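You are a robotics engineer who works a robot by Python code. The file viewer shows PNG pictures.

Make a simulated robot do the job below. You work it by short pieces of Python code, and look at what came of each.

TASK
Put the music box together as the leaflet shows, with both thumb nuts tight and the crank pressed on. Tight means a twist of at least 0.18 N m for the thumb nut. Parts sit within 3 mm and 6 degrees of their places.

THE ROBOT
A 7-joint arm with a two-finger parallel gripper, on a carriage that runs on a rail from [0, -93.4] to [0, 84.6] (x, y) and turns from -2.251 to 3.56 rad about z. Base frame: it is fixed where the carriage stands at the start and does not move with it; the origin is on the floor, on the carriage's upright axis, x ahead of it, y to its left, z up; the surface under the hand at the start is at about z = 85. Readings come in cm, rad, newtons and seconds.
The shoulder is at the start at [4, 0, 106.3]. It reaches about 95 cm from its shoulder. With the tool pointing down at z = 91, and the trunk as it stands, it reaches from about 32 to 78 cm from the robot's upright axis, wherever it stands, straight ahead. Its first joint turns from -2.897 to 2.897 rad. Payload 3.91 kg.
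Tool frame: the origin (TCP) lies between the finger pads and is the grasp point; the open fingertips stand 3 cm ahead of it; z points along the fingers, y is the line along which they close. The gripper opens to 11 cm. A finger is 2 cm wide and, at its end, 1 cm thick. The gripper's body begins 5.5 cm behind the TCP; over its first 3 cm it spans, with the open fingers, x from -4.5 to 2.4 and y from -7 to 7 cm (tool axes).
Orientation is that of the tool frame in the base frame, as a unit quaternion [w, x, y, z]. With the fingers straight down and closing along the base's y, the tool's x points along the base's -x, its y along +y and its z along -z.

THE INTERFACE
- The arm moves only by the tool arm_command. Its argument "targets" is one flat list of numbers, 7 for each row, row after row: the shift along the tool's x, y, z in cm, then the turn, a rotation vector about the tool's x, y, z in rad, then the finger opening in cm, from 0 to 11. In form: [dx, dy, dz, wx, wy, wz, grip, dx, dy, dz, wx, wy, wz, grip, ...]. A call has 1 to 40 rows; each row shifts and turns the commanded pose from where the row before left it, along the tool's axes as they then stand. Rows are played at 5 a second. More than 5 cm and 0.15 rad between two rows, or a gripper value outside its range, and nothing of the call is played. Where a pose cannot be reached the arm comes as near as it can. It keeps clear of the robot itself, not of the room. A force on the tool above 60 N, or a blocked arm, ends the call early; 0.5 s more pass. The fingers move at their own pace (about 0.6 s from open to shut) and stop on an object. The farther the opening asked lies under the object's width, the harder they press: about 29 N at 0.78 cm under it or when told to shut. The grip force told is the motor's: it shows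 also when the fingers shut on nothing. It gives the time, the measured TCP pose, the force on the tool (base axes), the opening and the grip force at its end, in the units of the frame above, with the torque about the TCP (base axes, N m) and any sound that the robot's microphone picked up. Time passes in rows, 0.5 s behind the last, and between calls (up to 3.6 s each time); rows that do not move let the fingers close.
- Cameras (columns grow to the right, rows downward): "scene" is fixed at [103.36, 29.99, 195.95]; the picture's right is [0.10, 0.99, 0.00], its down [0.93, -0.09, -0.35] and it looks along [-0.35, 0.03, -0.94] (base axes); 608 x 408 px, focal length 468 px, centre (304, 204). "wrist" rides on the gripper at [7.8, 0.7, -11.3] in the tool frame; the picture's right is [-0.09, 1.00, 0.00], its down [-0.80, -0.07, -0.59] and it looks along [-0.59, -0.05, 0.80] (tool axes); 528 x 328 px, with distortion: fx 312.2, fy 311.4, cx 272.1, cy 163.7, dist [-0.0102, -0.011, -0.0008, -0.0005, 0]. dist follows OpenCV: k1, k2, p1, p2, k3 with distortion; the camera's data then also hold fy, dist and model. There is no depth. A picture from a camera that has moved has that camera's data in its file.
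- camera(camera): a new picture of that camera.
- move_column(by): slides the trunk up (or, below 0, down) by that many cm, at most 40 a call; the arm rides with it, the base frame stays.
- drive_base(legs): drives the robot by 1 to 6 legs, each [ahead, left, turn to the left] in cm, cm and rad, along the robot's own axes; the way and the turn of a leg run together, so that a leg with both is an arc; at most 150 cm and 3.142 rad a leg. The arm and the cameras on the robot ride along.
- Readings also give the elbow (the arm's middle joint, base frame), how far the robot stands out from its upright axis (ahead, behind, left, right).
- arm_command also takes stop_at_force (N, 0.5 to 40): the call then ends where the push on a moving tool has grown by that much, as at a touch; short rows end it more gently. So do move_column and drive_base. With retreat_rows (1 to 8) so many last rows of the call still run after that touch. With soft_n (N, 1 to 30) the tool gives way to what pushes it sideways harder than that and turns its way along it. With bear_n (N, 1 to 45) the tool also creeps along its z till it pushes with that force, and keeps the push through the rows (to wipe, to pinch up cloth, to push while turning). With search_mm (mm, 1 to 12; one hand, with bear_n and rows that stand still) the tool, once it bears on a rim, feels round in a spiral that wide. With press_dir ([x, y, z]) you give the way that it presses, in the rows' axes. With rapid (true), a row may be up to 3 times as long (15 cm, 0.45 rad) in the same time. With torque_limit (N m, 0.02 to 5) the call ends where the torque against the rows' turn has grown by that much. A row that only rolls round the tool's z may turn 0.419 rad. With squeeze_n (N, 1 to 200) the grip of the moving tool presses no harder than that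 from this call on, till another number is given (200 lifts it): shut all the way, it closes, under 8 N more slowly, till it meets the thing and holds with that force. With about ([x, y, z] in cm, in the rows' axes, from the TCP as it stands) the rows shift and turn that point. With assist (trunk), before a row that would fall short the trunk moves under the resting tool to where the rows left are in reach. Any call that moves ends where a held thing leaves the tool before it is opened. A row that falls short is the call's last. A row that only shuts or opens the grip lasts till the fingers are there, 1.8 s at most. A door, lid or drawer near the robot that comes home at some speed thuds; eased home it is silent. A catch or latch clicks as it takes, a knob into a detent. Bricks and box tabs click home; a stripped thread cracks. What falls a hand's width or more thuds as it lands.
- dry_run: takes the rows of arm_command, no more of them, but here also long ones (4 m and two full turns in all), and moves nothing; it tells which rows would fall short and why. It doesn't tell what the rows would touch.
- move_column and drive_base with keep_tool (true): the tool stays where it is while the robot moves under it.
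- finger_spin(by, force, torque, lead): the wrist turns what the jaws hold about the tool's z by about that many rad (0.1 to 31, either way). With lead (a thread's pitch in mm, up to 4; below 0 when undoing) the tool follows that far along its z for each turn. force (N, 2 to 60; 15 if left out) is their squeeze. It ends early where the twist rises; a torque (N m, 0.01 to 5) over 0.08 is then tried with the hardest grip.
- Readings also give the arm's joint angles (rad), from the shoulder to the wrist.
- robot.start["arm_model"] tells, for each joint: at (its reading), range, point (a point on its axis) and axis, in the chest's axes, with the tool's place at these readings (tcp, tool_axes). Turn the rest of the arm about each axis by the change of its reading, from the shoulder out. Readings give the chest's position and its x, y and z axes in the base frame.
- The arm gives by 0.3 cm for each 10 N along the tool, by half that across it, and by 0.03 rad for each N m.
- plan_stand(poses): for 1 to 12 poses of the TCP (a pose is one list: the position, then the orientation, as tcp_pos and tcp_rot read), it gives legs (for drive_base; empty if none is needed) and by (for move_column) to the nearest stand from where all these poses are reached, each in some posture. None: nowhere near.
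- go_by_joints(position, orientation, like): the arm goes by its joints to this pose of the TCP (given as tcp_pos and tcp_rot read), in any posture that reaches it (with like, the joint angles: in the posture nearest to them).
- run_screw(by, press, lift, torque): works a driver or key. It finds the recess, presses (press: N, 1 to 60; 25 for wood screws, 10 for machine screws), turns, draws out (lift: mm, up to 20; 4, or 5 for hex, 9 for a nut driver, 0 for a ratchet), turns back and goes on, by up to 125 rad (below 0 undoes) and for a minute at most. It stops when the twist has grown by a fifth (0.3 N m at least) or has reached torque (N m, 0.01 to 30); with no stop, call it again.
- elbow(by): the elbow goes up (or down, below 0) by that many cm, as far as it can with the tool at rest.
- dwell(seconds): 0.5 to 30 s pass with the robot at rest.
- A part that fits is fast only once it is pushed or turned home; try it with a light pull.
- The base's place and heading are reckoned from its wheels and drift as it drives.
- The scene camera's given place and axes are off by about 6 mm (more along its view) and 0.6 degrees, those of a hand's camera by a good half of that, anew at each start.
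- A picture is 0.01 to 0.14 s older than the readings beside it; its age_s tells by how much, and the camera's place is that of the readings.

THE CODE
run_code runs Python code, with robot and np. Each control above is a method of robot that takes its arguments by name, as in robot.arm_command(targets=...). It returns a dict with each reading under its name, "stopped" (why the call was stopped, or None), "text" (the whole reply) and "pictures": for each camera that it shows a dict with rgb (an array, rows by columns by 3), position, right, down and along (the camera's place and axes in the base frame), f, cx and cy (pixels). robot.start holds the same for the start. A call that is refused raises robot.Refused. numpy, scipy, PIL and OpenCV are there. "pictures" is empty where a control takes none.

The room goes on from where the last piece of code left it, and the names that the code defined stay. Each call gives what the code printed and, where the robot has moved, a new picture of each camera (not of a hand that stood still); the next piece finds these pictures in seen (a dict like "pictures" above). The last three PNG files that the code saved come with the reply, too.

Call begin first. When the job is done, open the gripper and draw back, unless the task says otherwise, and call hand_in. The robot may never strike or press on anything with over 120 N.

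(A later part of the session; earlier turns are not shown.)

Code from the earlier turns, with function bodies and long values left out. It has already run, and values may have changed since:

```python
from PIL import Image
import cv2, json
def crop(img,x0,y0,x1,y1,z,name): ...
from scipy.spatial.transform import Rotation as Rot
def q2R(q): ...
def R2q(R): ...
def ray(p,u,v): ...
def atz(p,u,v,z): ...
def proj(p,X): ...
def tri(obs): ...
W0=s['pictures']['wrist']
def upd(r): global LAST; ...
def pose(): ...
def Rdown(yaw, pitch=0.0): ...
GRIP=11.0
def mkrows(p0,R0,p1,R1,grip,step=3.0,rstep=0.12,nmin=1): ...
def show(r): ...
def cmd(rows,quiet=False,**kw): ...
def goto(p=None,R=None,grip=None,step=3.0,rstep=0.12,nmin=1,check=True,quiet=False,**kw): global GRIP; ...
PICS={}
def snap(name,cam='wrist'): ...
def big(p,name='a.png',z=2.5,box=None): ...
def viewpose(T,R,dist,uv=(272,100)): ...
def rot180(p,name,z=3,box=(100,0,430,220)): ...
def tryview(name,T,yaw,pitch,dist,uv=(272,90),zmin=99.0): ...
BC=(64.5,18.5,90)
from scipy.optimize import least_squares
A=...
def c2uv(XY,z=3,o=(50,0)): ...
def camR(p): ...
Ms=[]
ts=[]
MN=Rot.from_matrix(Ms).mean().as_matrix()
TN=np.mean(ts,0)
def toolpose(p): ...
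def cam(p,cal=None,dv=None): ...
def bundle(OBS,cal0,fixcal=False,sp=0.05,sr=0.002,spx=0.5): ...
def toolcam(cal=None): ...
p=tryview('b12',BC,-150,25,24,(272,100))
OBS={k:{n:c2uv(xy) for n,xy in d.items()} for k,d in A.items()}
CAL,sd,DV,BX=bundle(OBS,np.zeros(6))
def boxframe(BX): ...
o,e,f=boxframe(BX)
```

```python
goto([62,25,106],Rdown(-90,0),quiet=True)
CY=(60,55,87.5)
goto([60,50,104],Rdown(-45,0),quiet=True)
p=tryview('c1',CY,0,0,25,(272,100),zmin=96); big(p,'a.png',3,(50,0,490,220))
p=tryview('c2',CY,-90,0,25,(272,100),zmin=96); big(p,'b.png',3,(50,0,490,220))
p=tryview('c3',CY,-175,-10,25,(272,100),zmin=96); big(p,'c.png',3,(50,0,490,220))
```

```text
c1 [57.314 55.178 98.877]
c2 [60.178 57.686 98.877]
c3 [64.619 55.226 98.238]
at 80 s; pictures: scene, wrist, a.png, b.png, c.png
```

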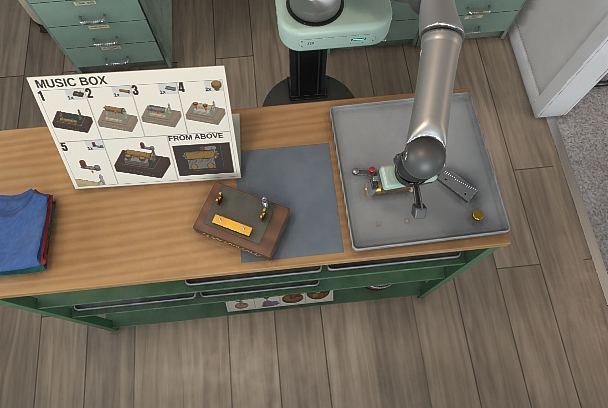

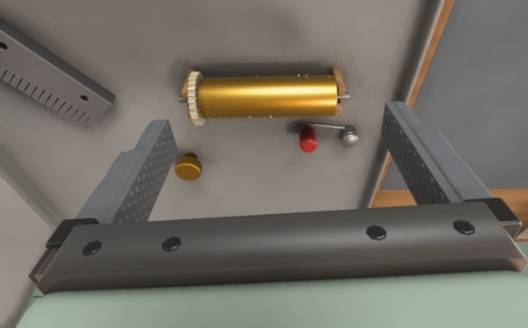

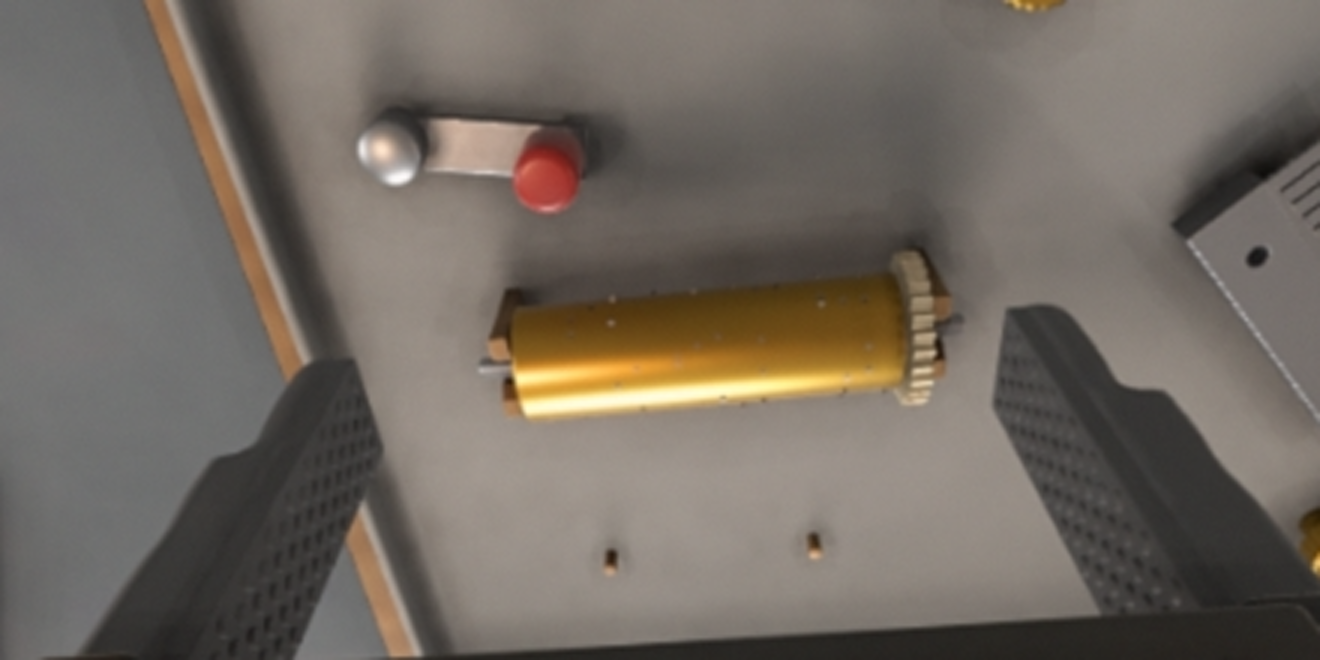

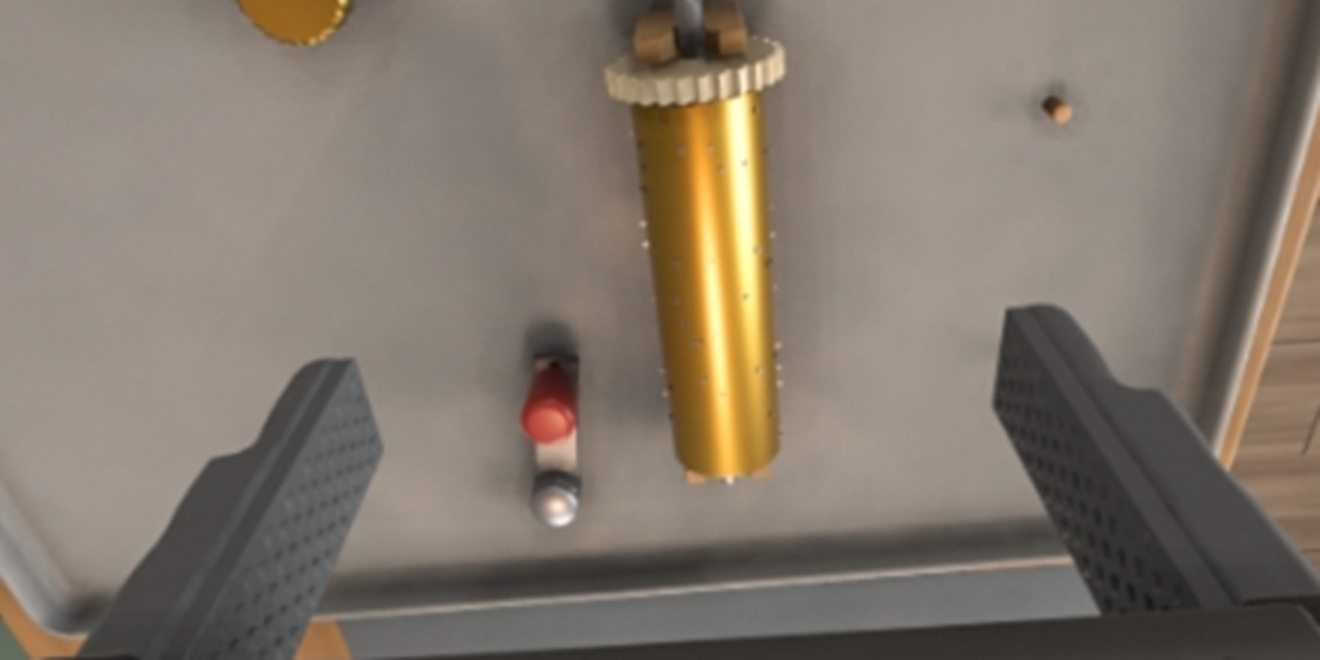

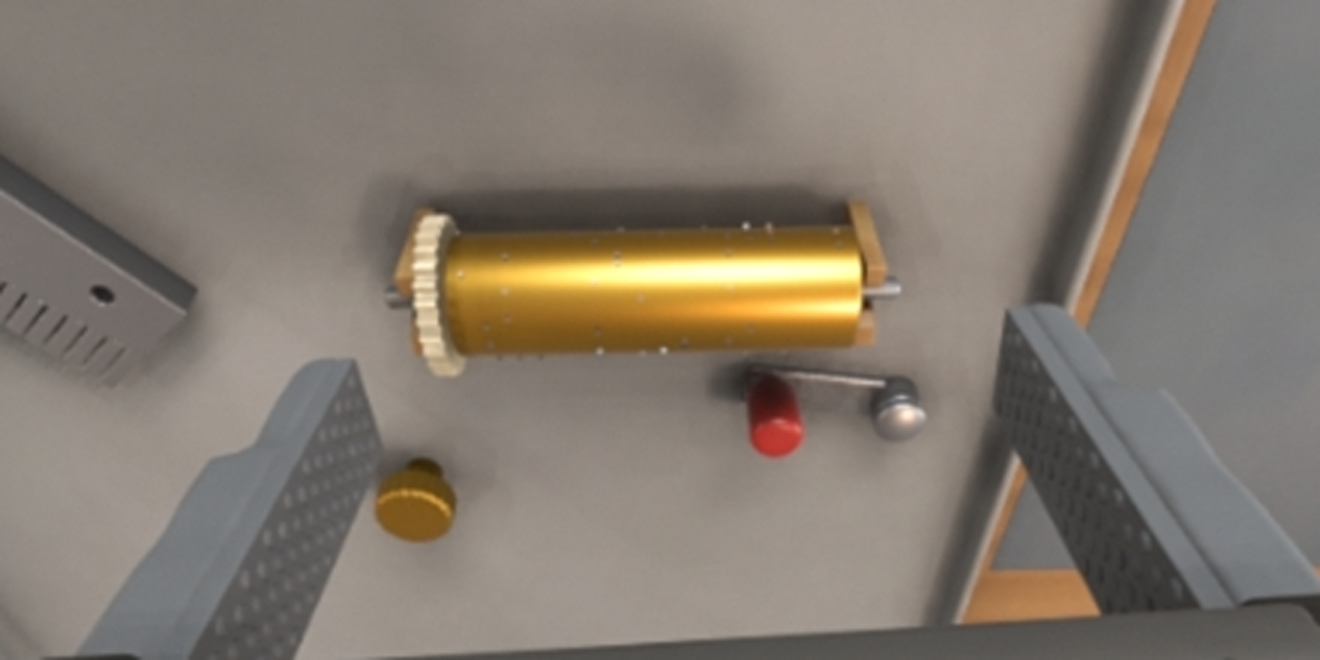

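```python
goto(None,Rdown(-60),quiet=True)
goto(None,Rdown(20),quiet=True)
p=tryview('c4',CY,90,0,25,(272,100),zmin=96); big(p,'a.png',3,(50,0,490,220))
p=tryview('c5',(59,54,87),0,-25,23,(272,100),zmin=94); big(p,'b.png',3,(50,0,490,220))
def T3(d,z=3,o=(50,0)):
    X,e=tri([(cam(PICS[k]),*c2uv(xy,z,o)) for k,xy in d.items()]); print(X,e); return X
T3(dict(c1=(480,368),c3=(900,289)))
T3(dict(c1=(962,325),c3=(387,297)))
T3(dict(c1=(547,180),c2=(548,419),c3=(777,434)))
T3(dict(c1=(390,153),c2=(555,506),c3=(901,418)))
T3(dict(c1=(814,553),c2=(1061,113)))
```

```text
c4 [59.822 52.314 98.877]
c5 [53.284 54.107 94.886]
[61.113 49.461 87.645] [[-1.2, 0.3], [-1.3, -0.2]]
[60.889 62.522 87.657] [[-0.4, -0.0], [-0.4, 0.1]]
[56.117 52.135 87.795] [[-1.7, 0.2], [0.5, -1.0], [-0.6, 0.7]]
[55.532 48.112 86.489] [[-1.8, 0.4], [0.5, -1.5], [-0.3, 0.9]]
[69.827 58.848 86.167] [[-0.3, 0.3], [-0.4, -0.5]]
at 94 s; pictures: scene, wrist, a.png, b.png
```

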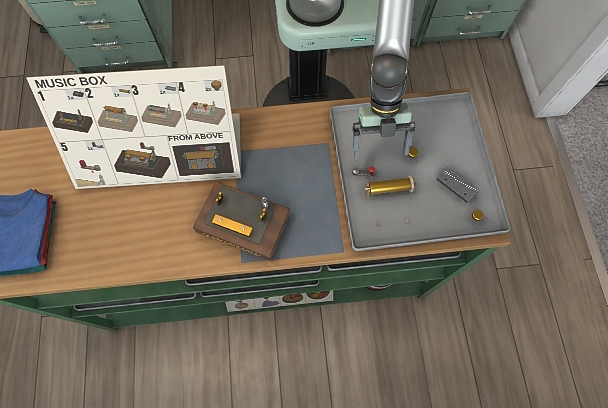

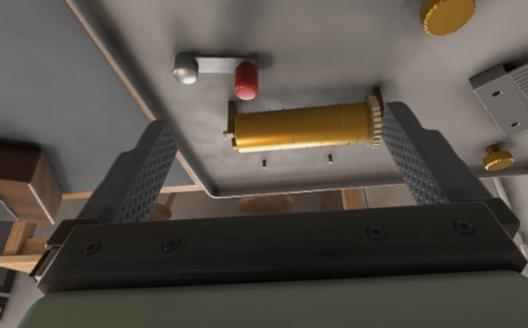

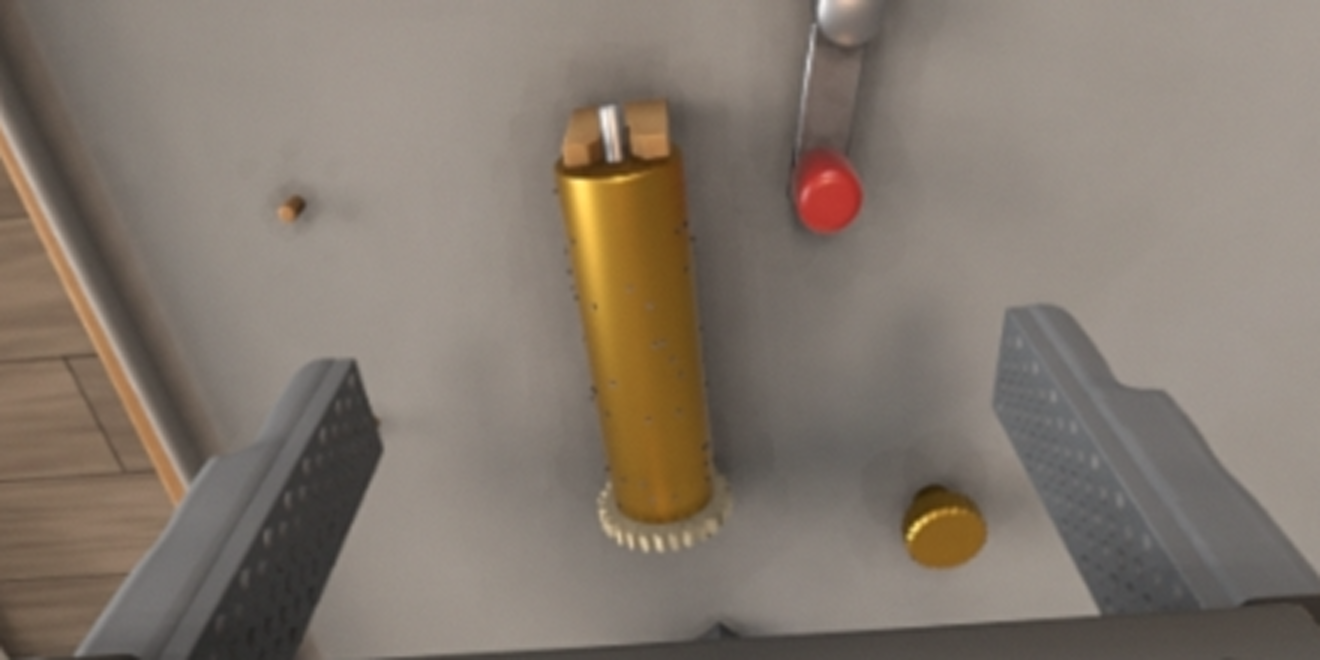

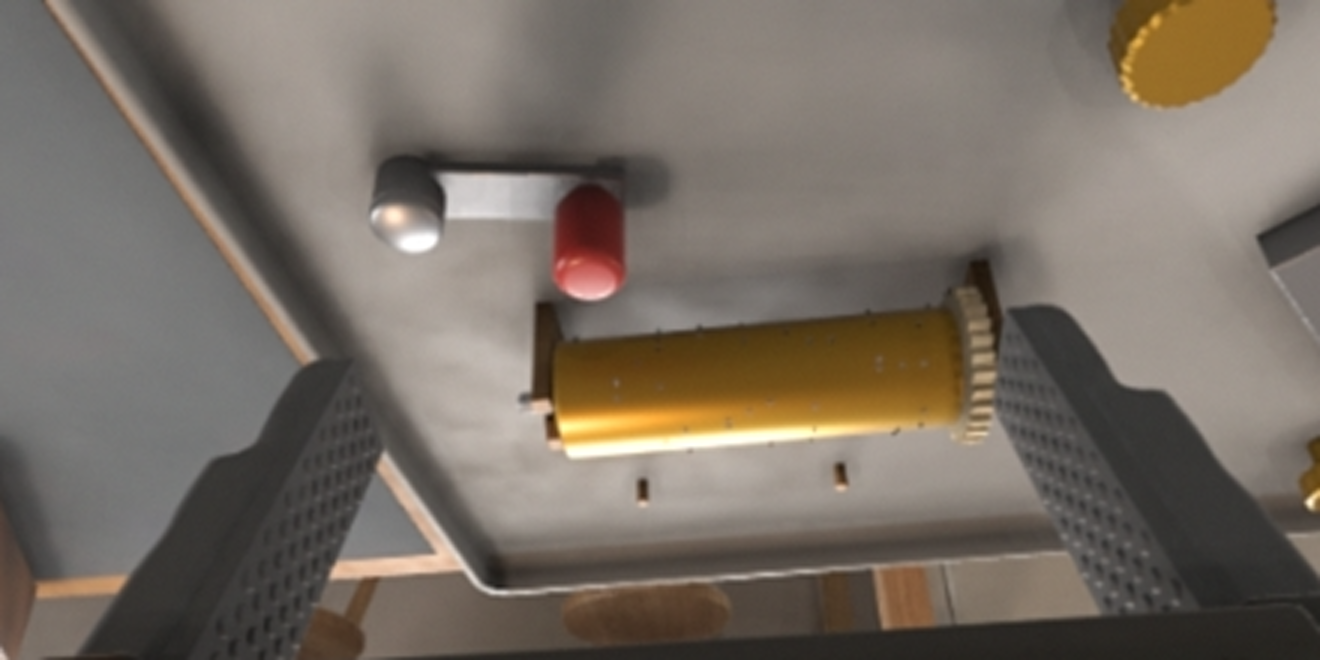

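```python
SIL=dict(c1=[(520,308),(885,274),(530,420),(895,387)],c2=[(634,110),(675,455),(762,100),(780,440)],c3=[(470,235),(850,226),(470,354),(850,346)],c4=[(558,175),(617,500),(683,160),(712,490)],c5=[(560,342),(945,308),(570,458),(950,425)])
def linedist(o,d,a,u):
    n=np.cross(d,u); return abs((o-a)@n)/np.linalg.norm(n)
def fc(x):
    a=np.array([x[0],56,x[1]]); u=np.array([x[2],1,x[3]])
    return [linedist(*ray(cam(PICS[k]),*c2uv(xy)),a,u)-x[4] for k,v in SIL.items() for xy in v]
oo=least_squares(fc,[61,87.65,0,0,1.5]); print(oo.x,np.array(fc(oo.x)).reshape(-1,4))
CA0=np.array([oo.x[0],56,oo.x[1]]); CU=np.array([oo.x[2],1,oo.x[3]]); CU/=np.linalg.norm(CU)
def circ(c,ax,r,n=40):
    ax=np.array(ax,float); ax/=np.linalg.norm(ax); a=np.cross(ax,[0.3,0.5,0.81]); a/=np.linalg.norm(a); b=np.cross(ax,a)
    t=np.linspace(0,2*np.pi,n); return np.array(c)+r*(np.outer(np.cos(t),a)+np.outer(np.sin(t),b))
def overlay(p,polys,name,z=4,box=(100,0,430,220),c=None,pts=None):
    img=cv2.resize(np.ascontiguousarray(p['rgb'][box[1]:box[3],box[0]:box[2]]),None,fx=z,fy=z,interpolation=cv2.INTER_CUBIC)
    c=cam(p) if c is None else c
    cols=[(0,255,0),(0,255,255),(255,0,255),(255,255,255),(60,120,255)]
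    for i,P in enumerate(polys):
        uv=(proj(c,P)-box[:2]+.5)*z-.5
        if len(uv)==1: cv2.drawMarker(img,tuple(int(round(a)) for a in uv[0]),cols[i%5],cv2.MARKER_CROSS,12,1)
        else: cv2.polylines(img,[np.round(uv*16).astype(np.int32)],False,cols[i%5],1,cv2.LINE_AA,4)
    if name: Image.fromarray(img).save(name)
    return img
def cylmodel(c,u): # c = middle of the axle
    return [circ(c-6.5*u,u,.25),circ(c-5.3*u,u,1.5),circ(c+4.75*u,u,1.5),circ(c+4.75*u,u,2.1),circ(c+5.3*u,u,2.1),circ(c+6.5*u,u,.25)]
for k,n in (('c1','a.png'),('c3','b.png'),('c2','c.png')): overlay(PICS[k],cylmodel(CA0,CU),n)
```

```text
[61.012 87.696 -0.02   0.     1.495] [[ 0.062  0.021 -0.022 -0.032]
 [ 0.008  0.079 -0.045  0.004]
 [ 0.025  0.071 -0.041 -0.066]
 [-0.017 -0.071  0.016 -0.063]
 [-0.03  -0.045  0.102  0.045]]
at 94 s; pictures: a.png, b.png, c.png
```

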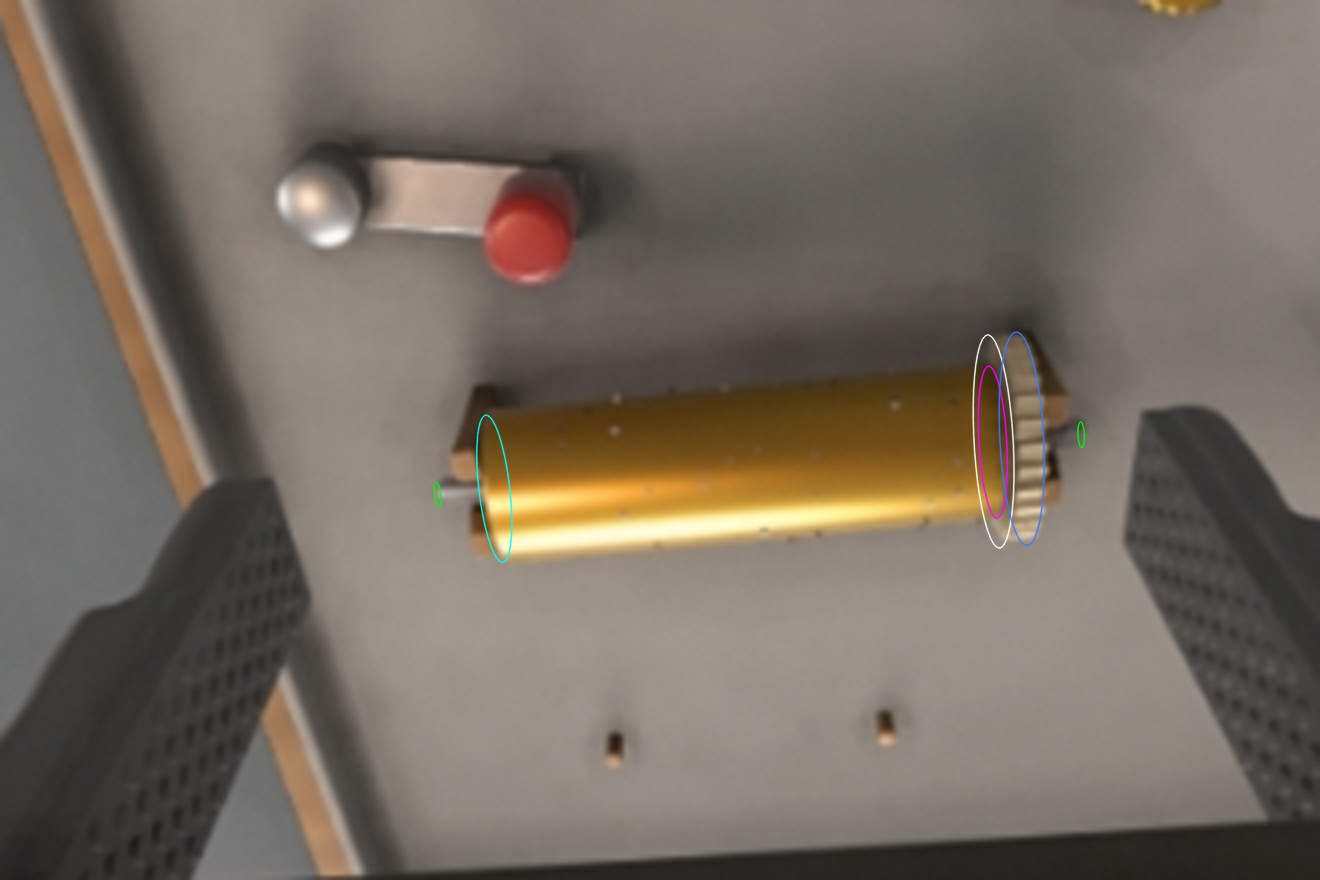

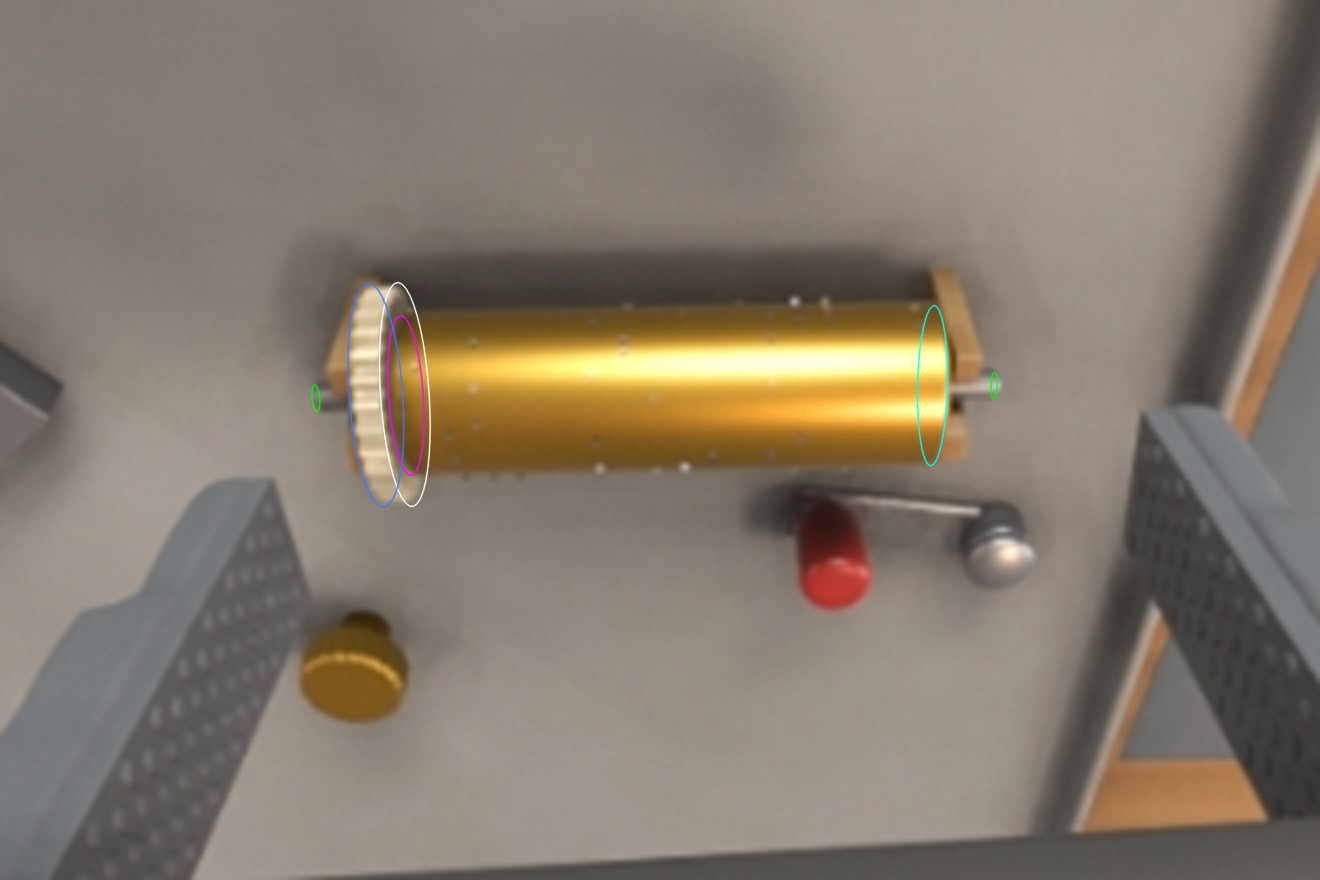

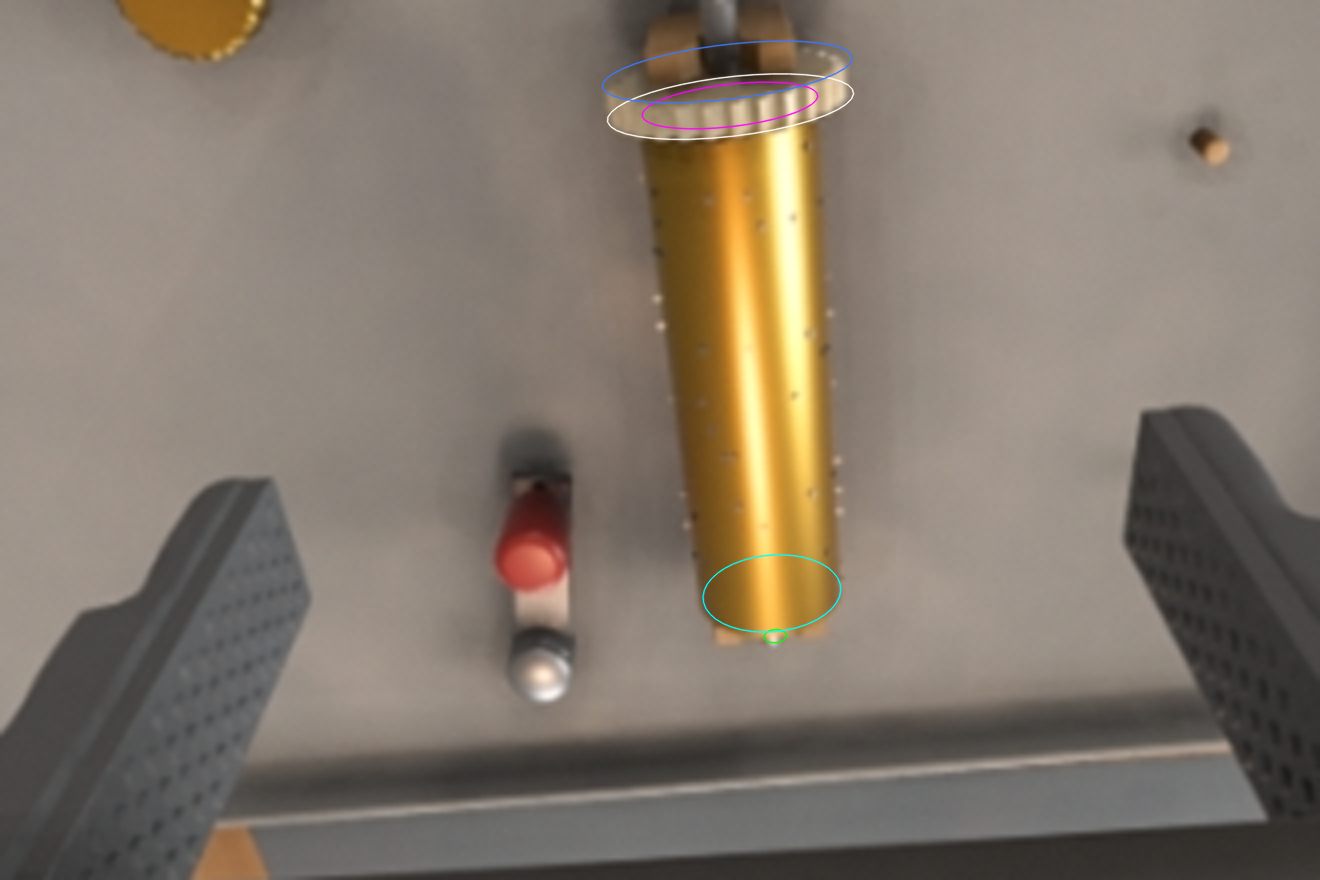

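```python
goto([57,55,100],Rdown(-30),quiet=True)
G=CA0+0.7*CU
Rg=Rdown(-88.85)
goto([G[0],G[1],96],Rg,grip=5.6,quiet=True)
goto([G[0],G[1],92.8],Rg,step=1.5)
p=snap('c6'); print(toolpose(p)[0],pose()[0])
overlay(p,cylmodel(CA0,CU),'a.png')
```

```text
{'time_s': 99.0, 'tcp_pos': [61.04, 56.68, 92.84], 'tcp_rot': [0.001, 0.702, 0.712, 0.002], 'force': [0.1, -0.2, -0.5], 'wrist_torque': [0.02, -0.03, -0.02], 'opening': 5.63, 'grip_force': 0.1, 'joint angles': [-0.831, 0.97, -0.998, 1.515, 0.869, 1.143, 1.211]} STOP: None
   > joints allow a turn about the tool's z of: [1.92, -5.411]
[61.021 56.58  92.829] [61.04 56.68 92.84]
at 99 s; pictures: scene, wrist, a.png
```

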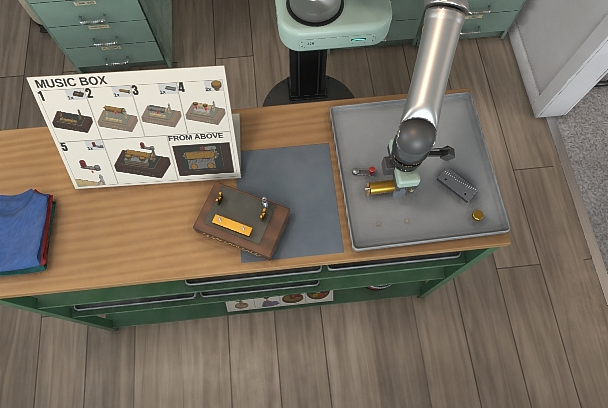

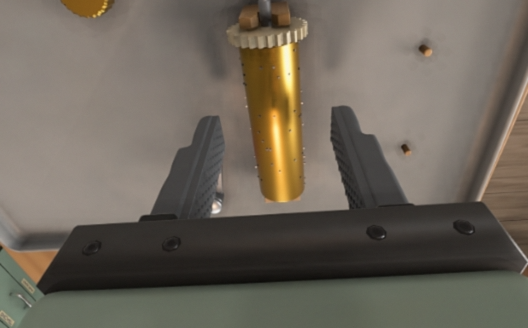

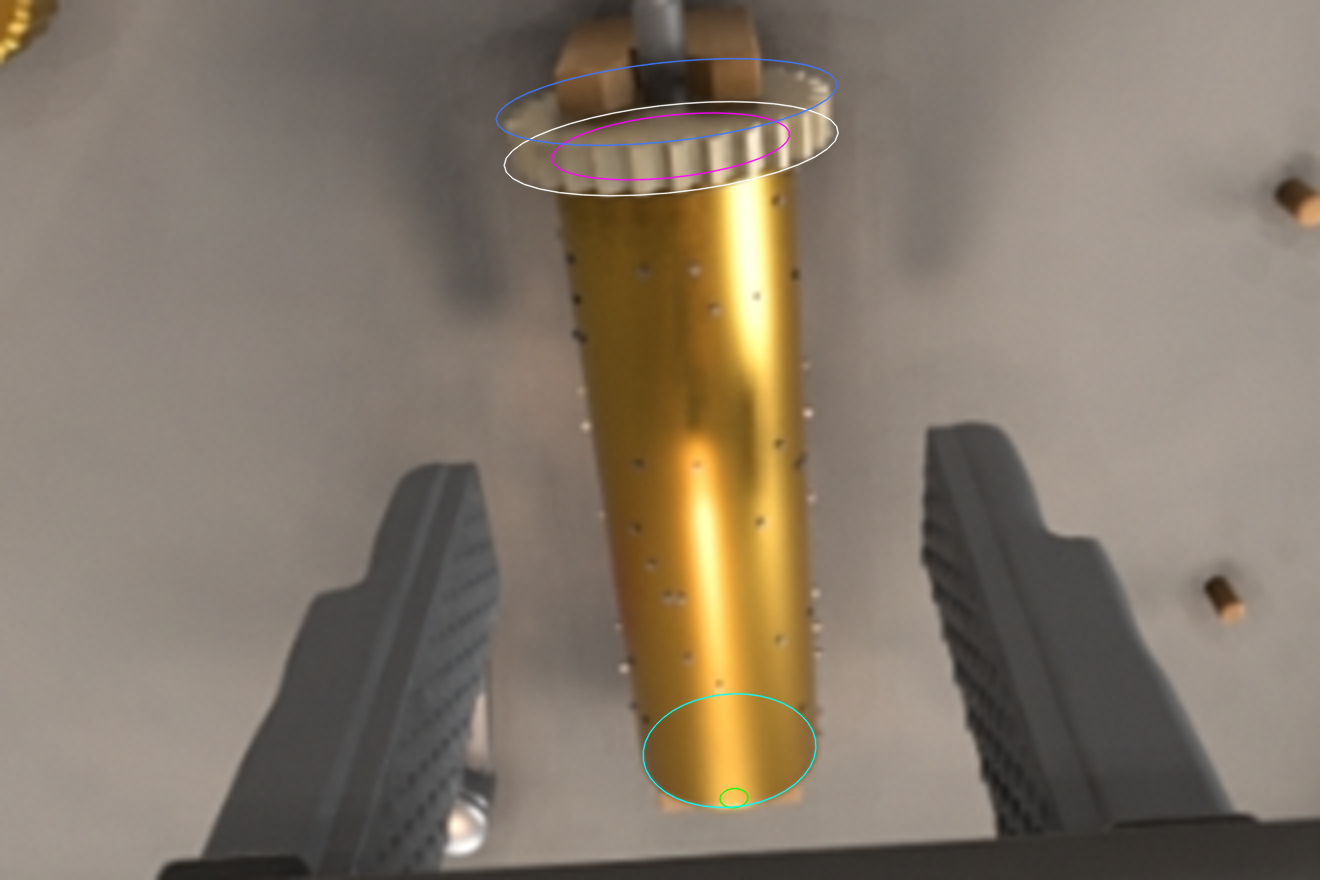

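```python
def rel(d,grip=None,n=1,hold=0,quiet=False,**kw):
    # shift by d in base axes, keeping the commanded orientation
    global GRIP
    if grip is not None: GRIP=grip
    R=pose()[1]; dt=R.T@np.array(d,float)/n
    return cmd([list(dt)+[0,0,0,GRIP]]*n+[[0,0,0,0,0,0,GRIP]]*hold,quiet=quiet,**kw)
def setgrip(g,n=3,**kw):
    global GRIP
    GRIP=g; return cmd([[0,0,0,0,0,0,g]]*n,**kw)
rel([-0.04,0.05,-3.13],n=4,stop_at_force=6)
p=snap('c7')
setgrip(0,n=6,squeeze_n=28)
p=snap('c8')
overlay(PICS['c7'],cylmodel(CA0,CU),'a.png')
overlay(p,cylmodel(CA0,CU),'b.png')
```

```text
{'time_s': 100.7, 'tcp_pos': [60.91, 56.78, 89.79], 'tcp_rot': [0.001, 0.702, 0.712, 0.002], 'force': [0.0, -0.6, -0.2], 'wrist_torque': [0.0, 0.0, 0.04], 'opening': 5.63, 'grip_force': 0.0, 'joint angles': [-0.817, 1.005, -0.96, 1.531, 0.897, 1.089, 1.196]} STOP: None
   > joints allow a turn about the tool's z of: [1.92, -5.411]
{'time_s': 102.2, 'tcp_pos': [60.93, 56.74, 89.77], 'tcp_rot': [0.001, 0.702, 0.712, 0.002], 'force': [0.5, 0.4, 0.2], 'wrist_torque': [0.0, -0.01, 0.01], 'opening': 3.17, 'grip_force': 28.1, 'joint angles': [-0.817, 1.005, -0.96, 1.531, 0.895, 1.089, 1.194]} STOP: None
   > mean force: [-0.2, 0.29, -0.22]
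   > joints allow a turn about the tool's z of: [1.92, -5.411]
at 102 s; pictures: scene, wrist, a.png, b.png
```

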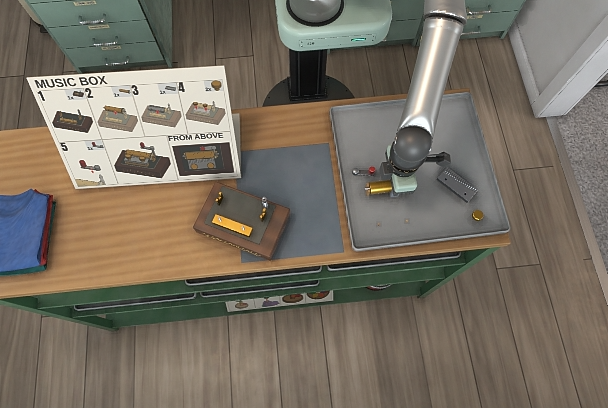

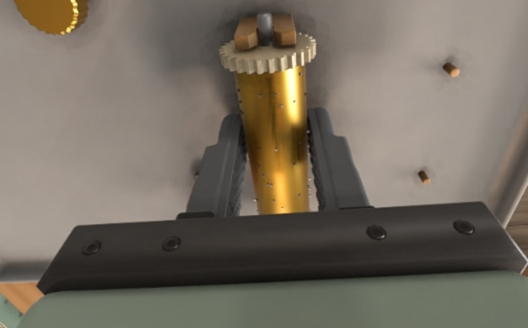

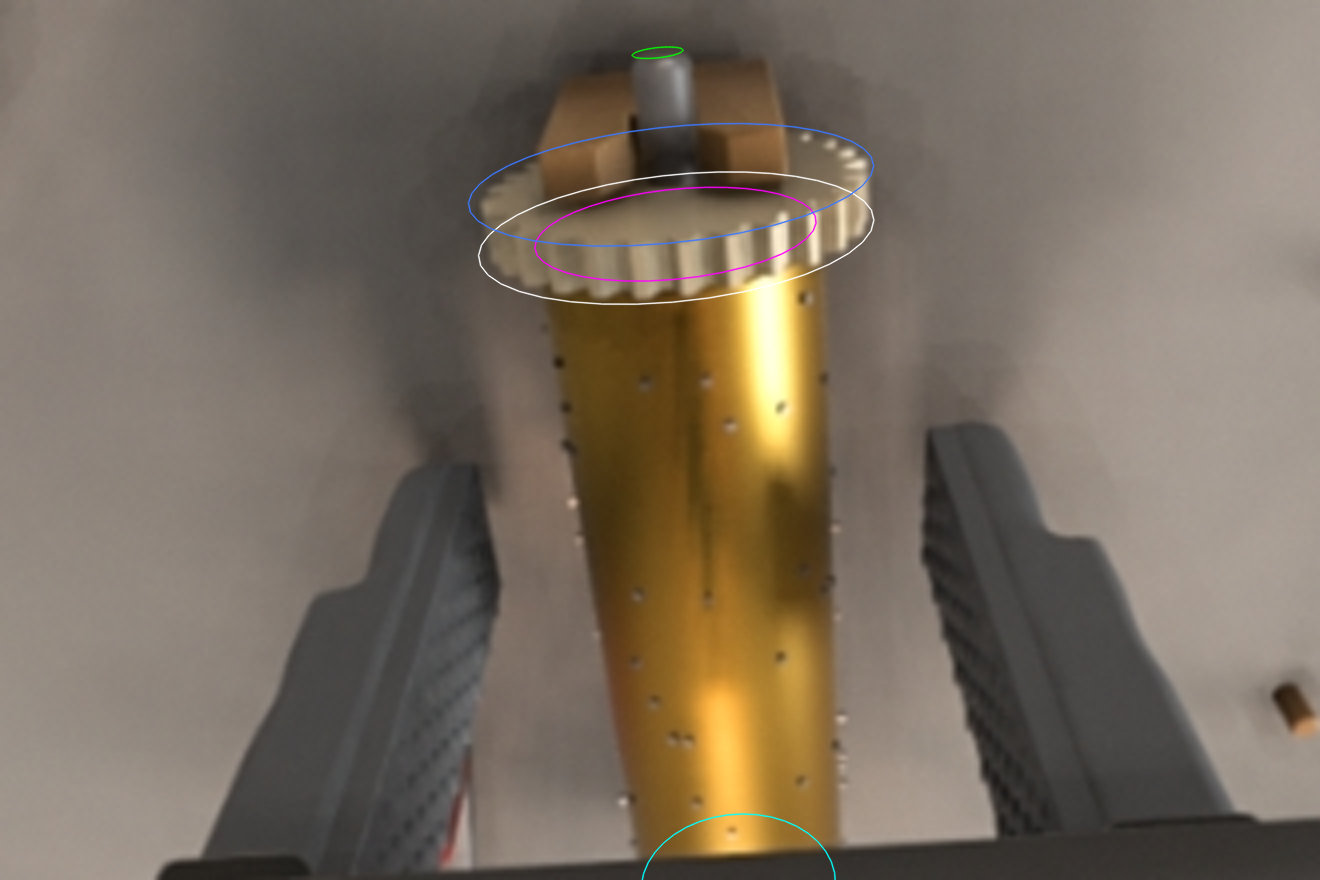

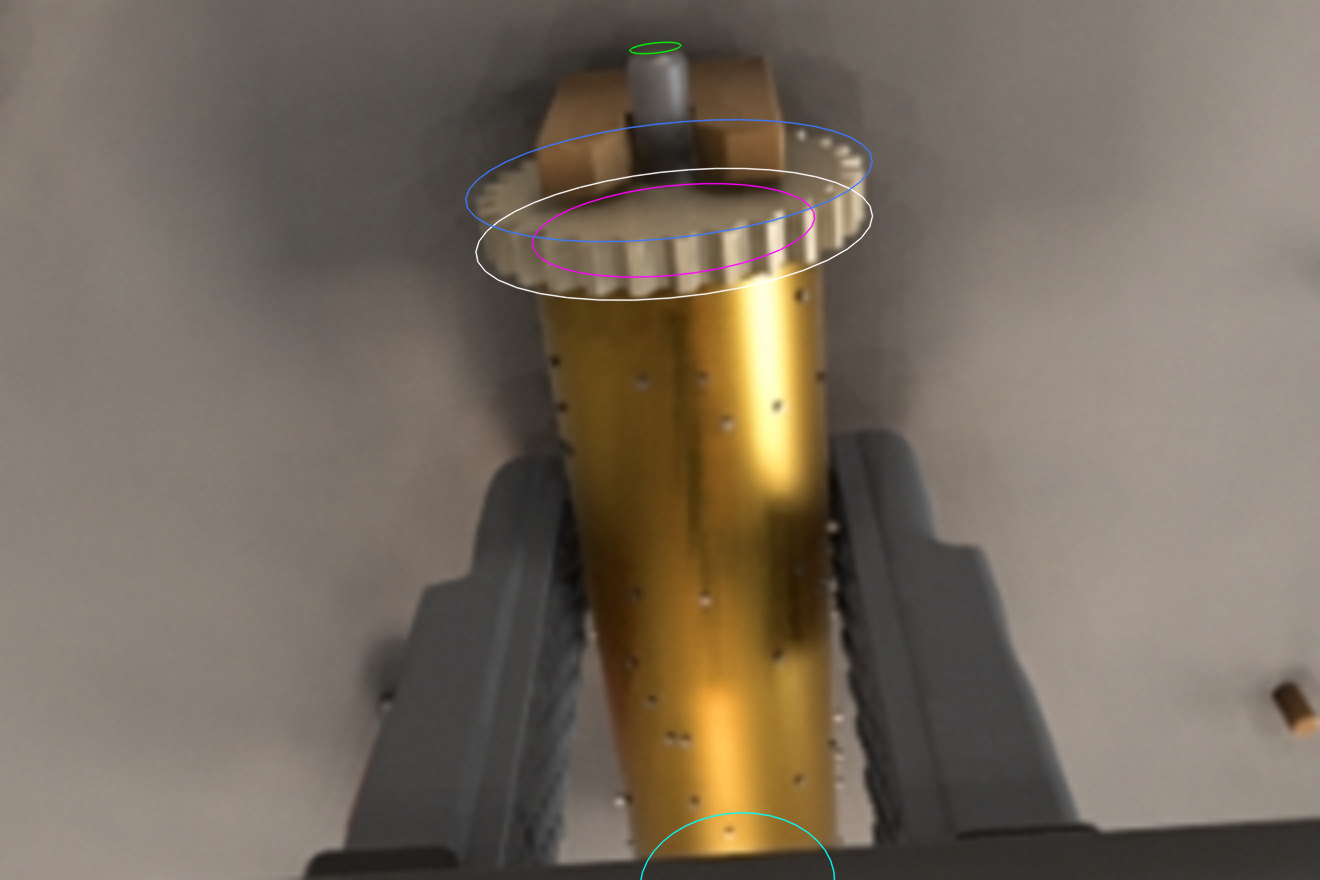

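```python
t,R=toolpose(PICS['c8']); CYC=R.T@(CA0-t); CYU=R.T@CU; print(CYC,CYU)
rel([0,0,2.0],n=4,stop_at_force=10)
rel([0,0,9],n=5,hold=3)
p=snap('c9')
def cylmodel(c,u): return [circ(c-6.5*u,u,.3),circ(c-5.3*u,u,1.5),circ(c+4.7*u,u,1.5),circ(c+4.7*u,u,2.0),circ(c+5.3*u,u,2.0),circ(c+6.5*u,u,.3)]
overlay(p,cylmodel(CYC,CYU),'a.png',c=toolcam())
```

```text
[-0.651  0.042  2.058] [ 1.    -0.002  0.   ]
{'time_s': 103.4, 'tcp_pos': [61.05, 56.72, 91.88], 'tcp_rot': [0.001, 0.702, 0.712, 0.002], 'force': [0.4, -0.9, -1.2], 'wrist_torque': [0.01, -0.05, 0.0], 'opening': 3.17, 'grip_force': 28.9, 'joint angles': [-0.831, 0.986, -0.993, 1.522, 0.885, 1.127, 1.203]} STOP: None
   > joints allow a turn about the tool's z of: [1.92, -5.411]
{'time_s': 105.1, 'tcp_pos': [61.04, 56.73, 100.86], 'tcp_rot': [0.001, 0.702, 0.712, 0.002], 'force': [0.5, -0.6, -0.8], 'wrist_torque': [0.02, -0.02, 0.01], 'opening': 3.17, 'grip_force': 28.8, 'joint angles': [-0.855, 0.878, -1.073, 1.449, 0.785, 1.279, 1.265]} STOP: None
   > mean force: [0.2, 0.28, -1.34]
   > joints allow a turn about the tool's z of: [1.92, -5.411]
at 105 s; pictures: scene, wrist, a.png
```

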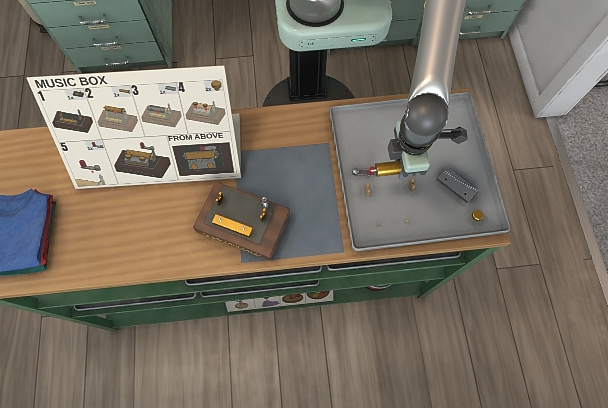

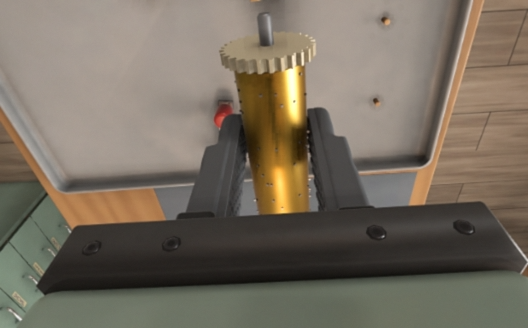

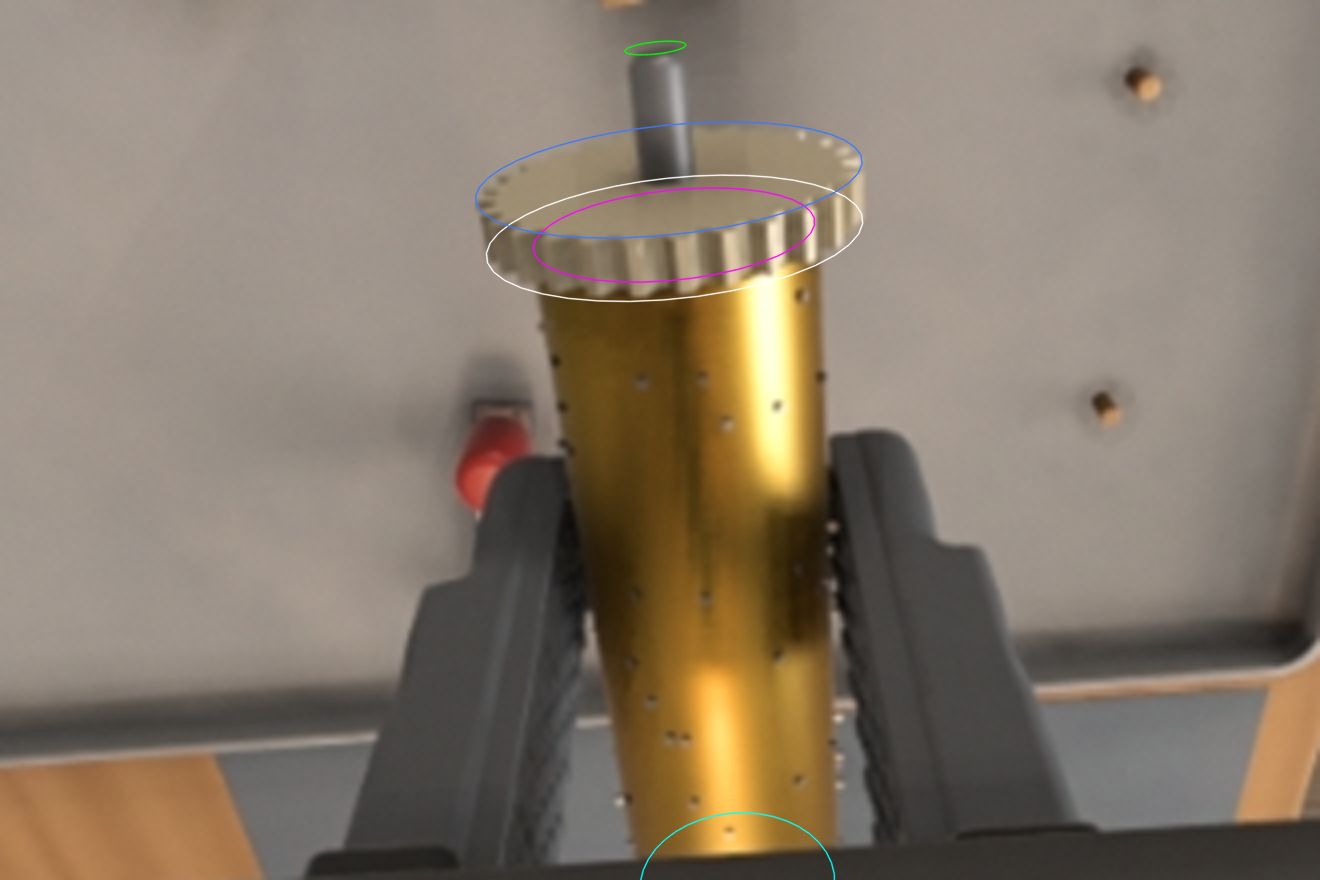

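```python
BO,BE,BF=boxframe(BX); ZU=np.array([0,0,1.])
def B(a,b,c): return BO+a*BE+b*BF+c*ZU
def rect(e0,e1,f0,f1,z): return np.array([B(e0,f0,z),B(e1,f0,z),B(e1,f1,z),B(e0,f1,z),B(e0,f0,z)])
def boxmodel():
    m=[rect(-4.77,4.77,-1.06,1.06,0),rect(-6.73,7.55,-8.52,1.74,-1.23)]
    for ee in(-5.35,5.96):
        m+= [rect(ee-.25,ee+.25,-4.17,-3.57,2.0),rect(ee-.25,ee+.25,-5.98,-5.38,2.0),rect(ee-.25,ee+.25,-5.1,-4.45,.97)]
    m+=[circ(B(-2.99,0,2.14),ZU,.2),circ(B(2.99,0,2.14),ZU,.2),circ(B(5.34,-7.39,4.75),ZU,.25)]
    return m
def yawof(v): return np.degrees(np.arctan2(v[1],v[0]))
Rb=Rdown(yawof(BE)-180)
T=B(0.305,-4.7,8.0)-Rb@CYC; print(T)
goto([62,40,102],Rdown(-100),quiet=True)
goto(T+[0,0,1],Rb,quiet=True)
goto(T,Rb,step=1)
p=snap('d1'); overlay(p,boxmodel(),'a.png')
```

```text
[ 64.259  19.578 100.499]
{'time_s': 109.3, 'tcp_pos': [64.15, 19.49, 100.38], 'tcp_rot': [-0.001, 0.856, 0.517, -0.002], 'force': [-0.7, 0.5, -1.4], 'wrist_torque': [0.01, 0.0, -0.05], 'opening': 3.17, 'grip_force': 29.0, 'joint angles': [-0.106, 1.031, -1.063, 1.124, 0.862, 1.419, 1.236]} STOP: None
   > joints allow a turn about the tool's z of: [1.92, -4.712]
at 109 s; pictures: scene, wrist, a.png
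```

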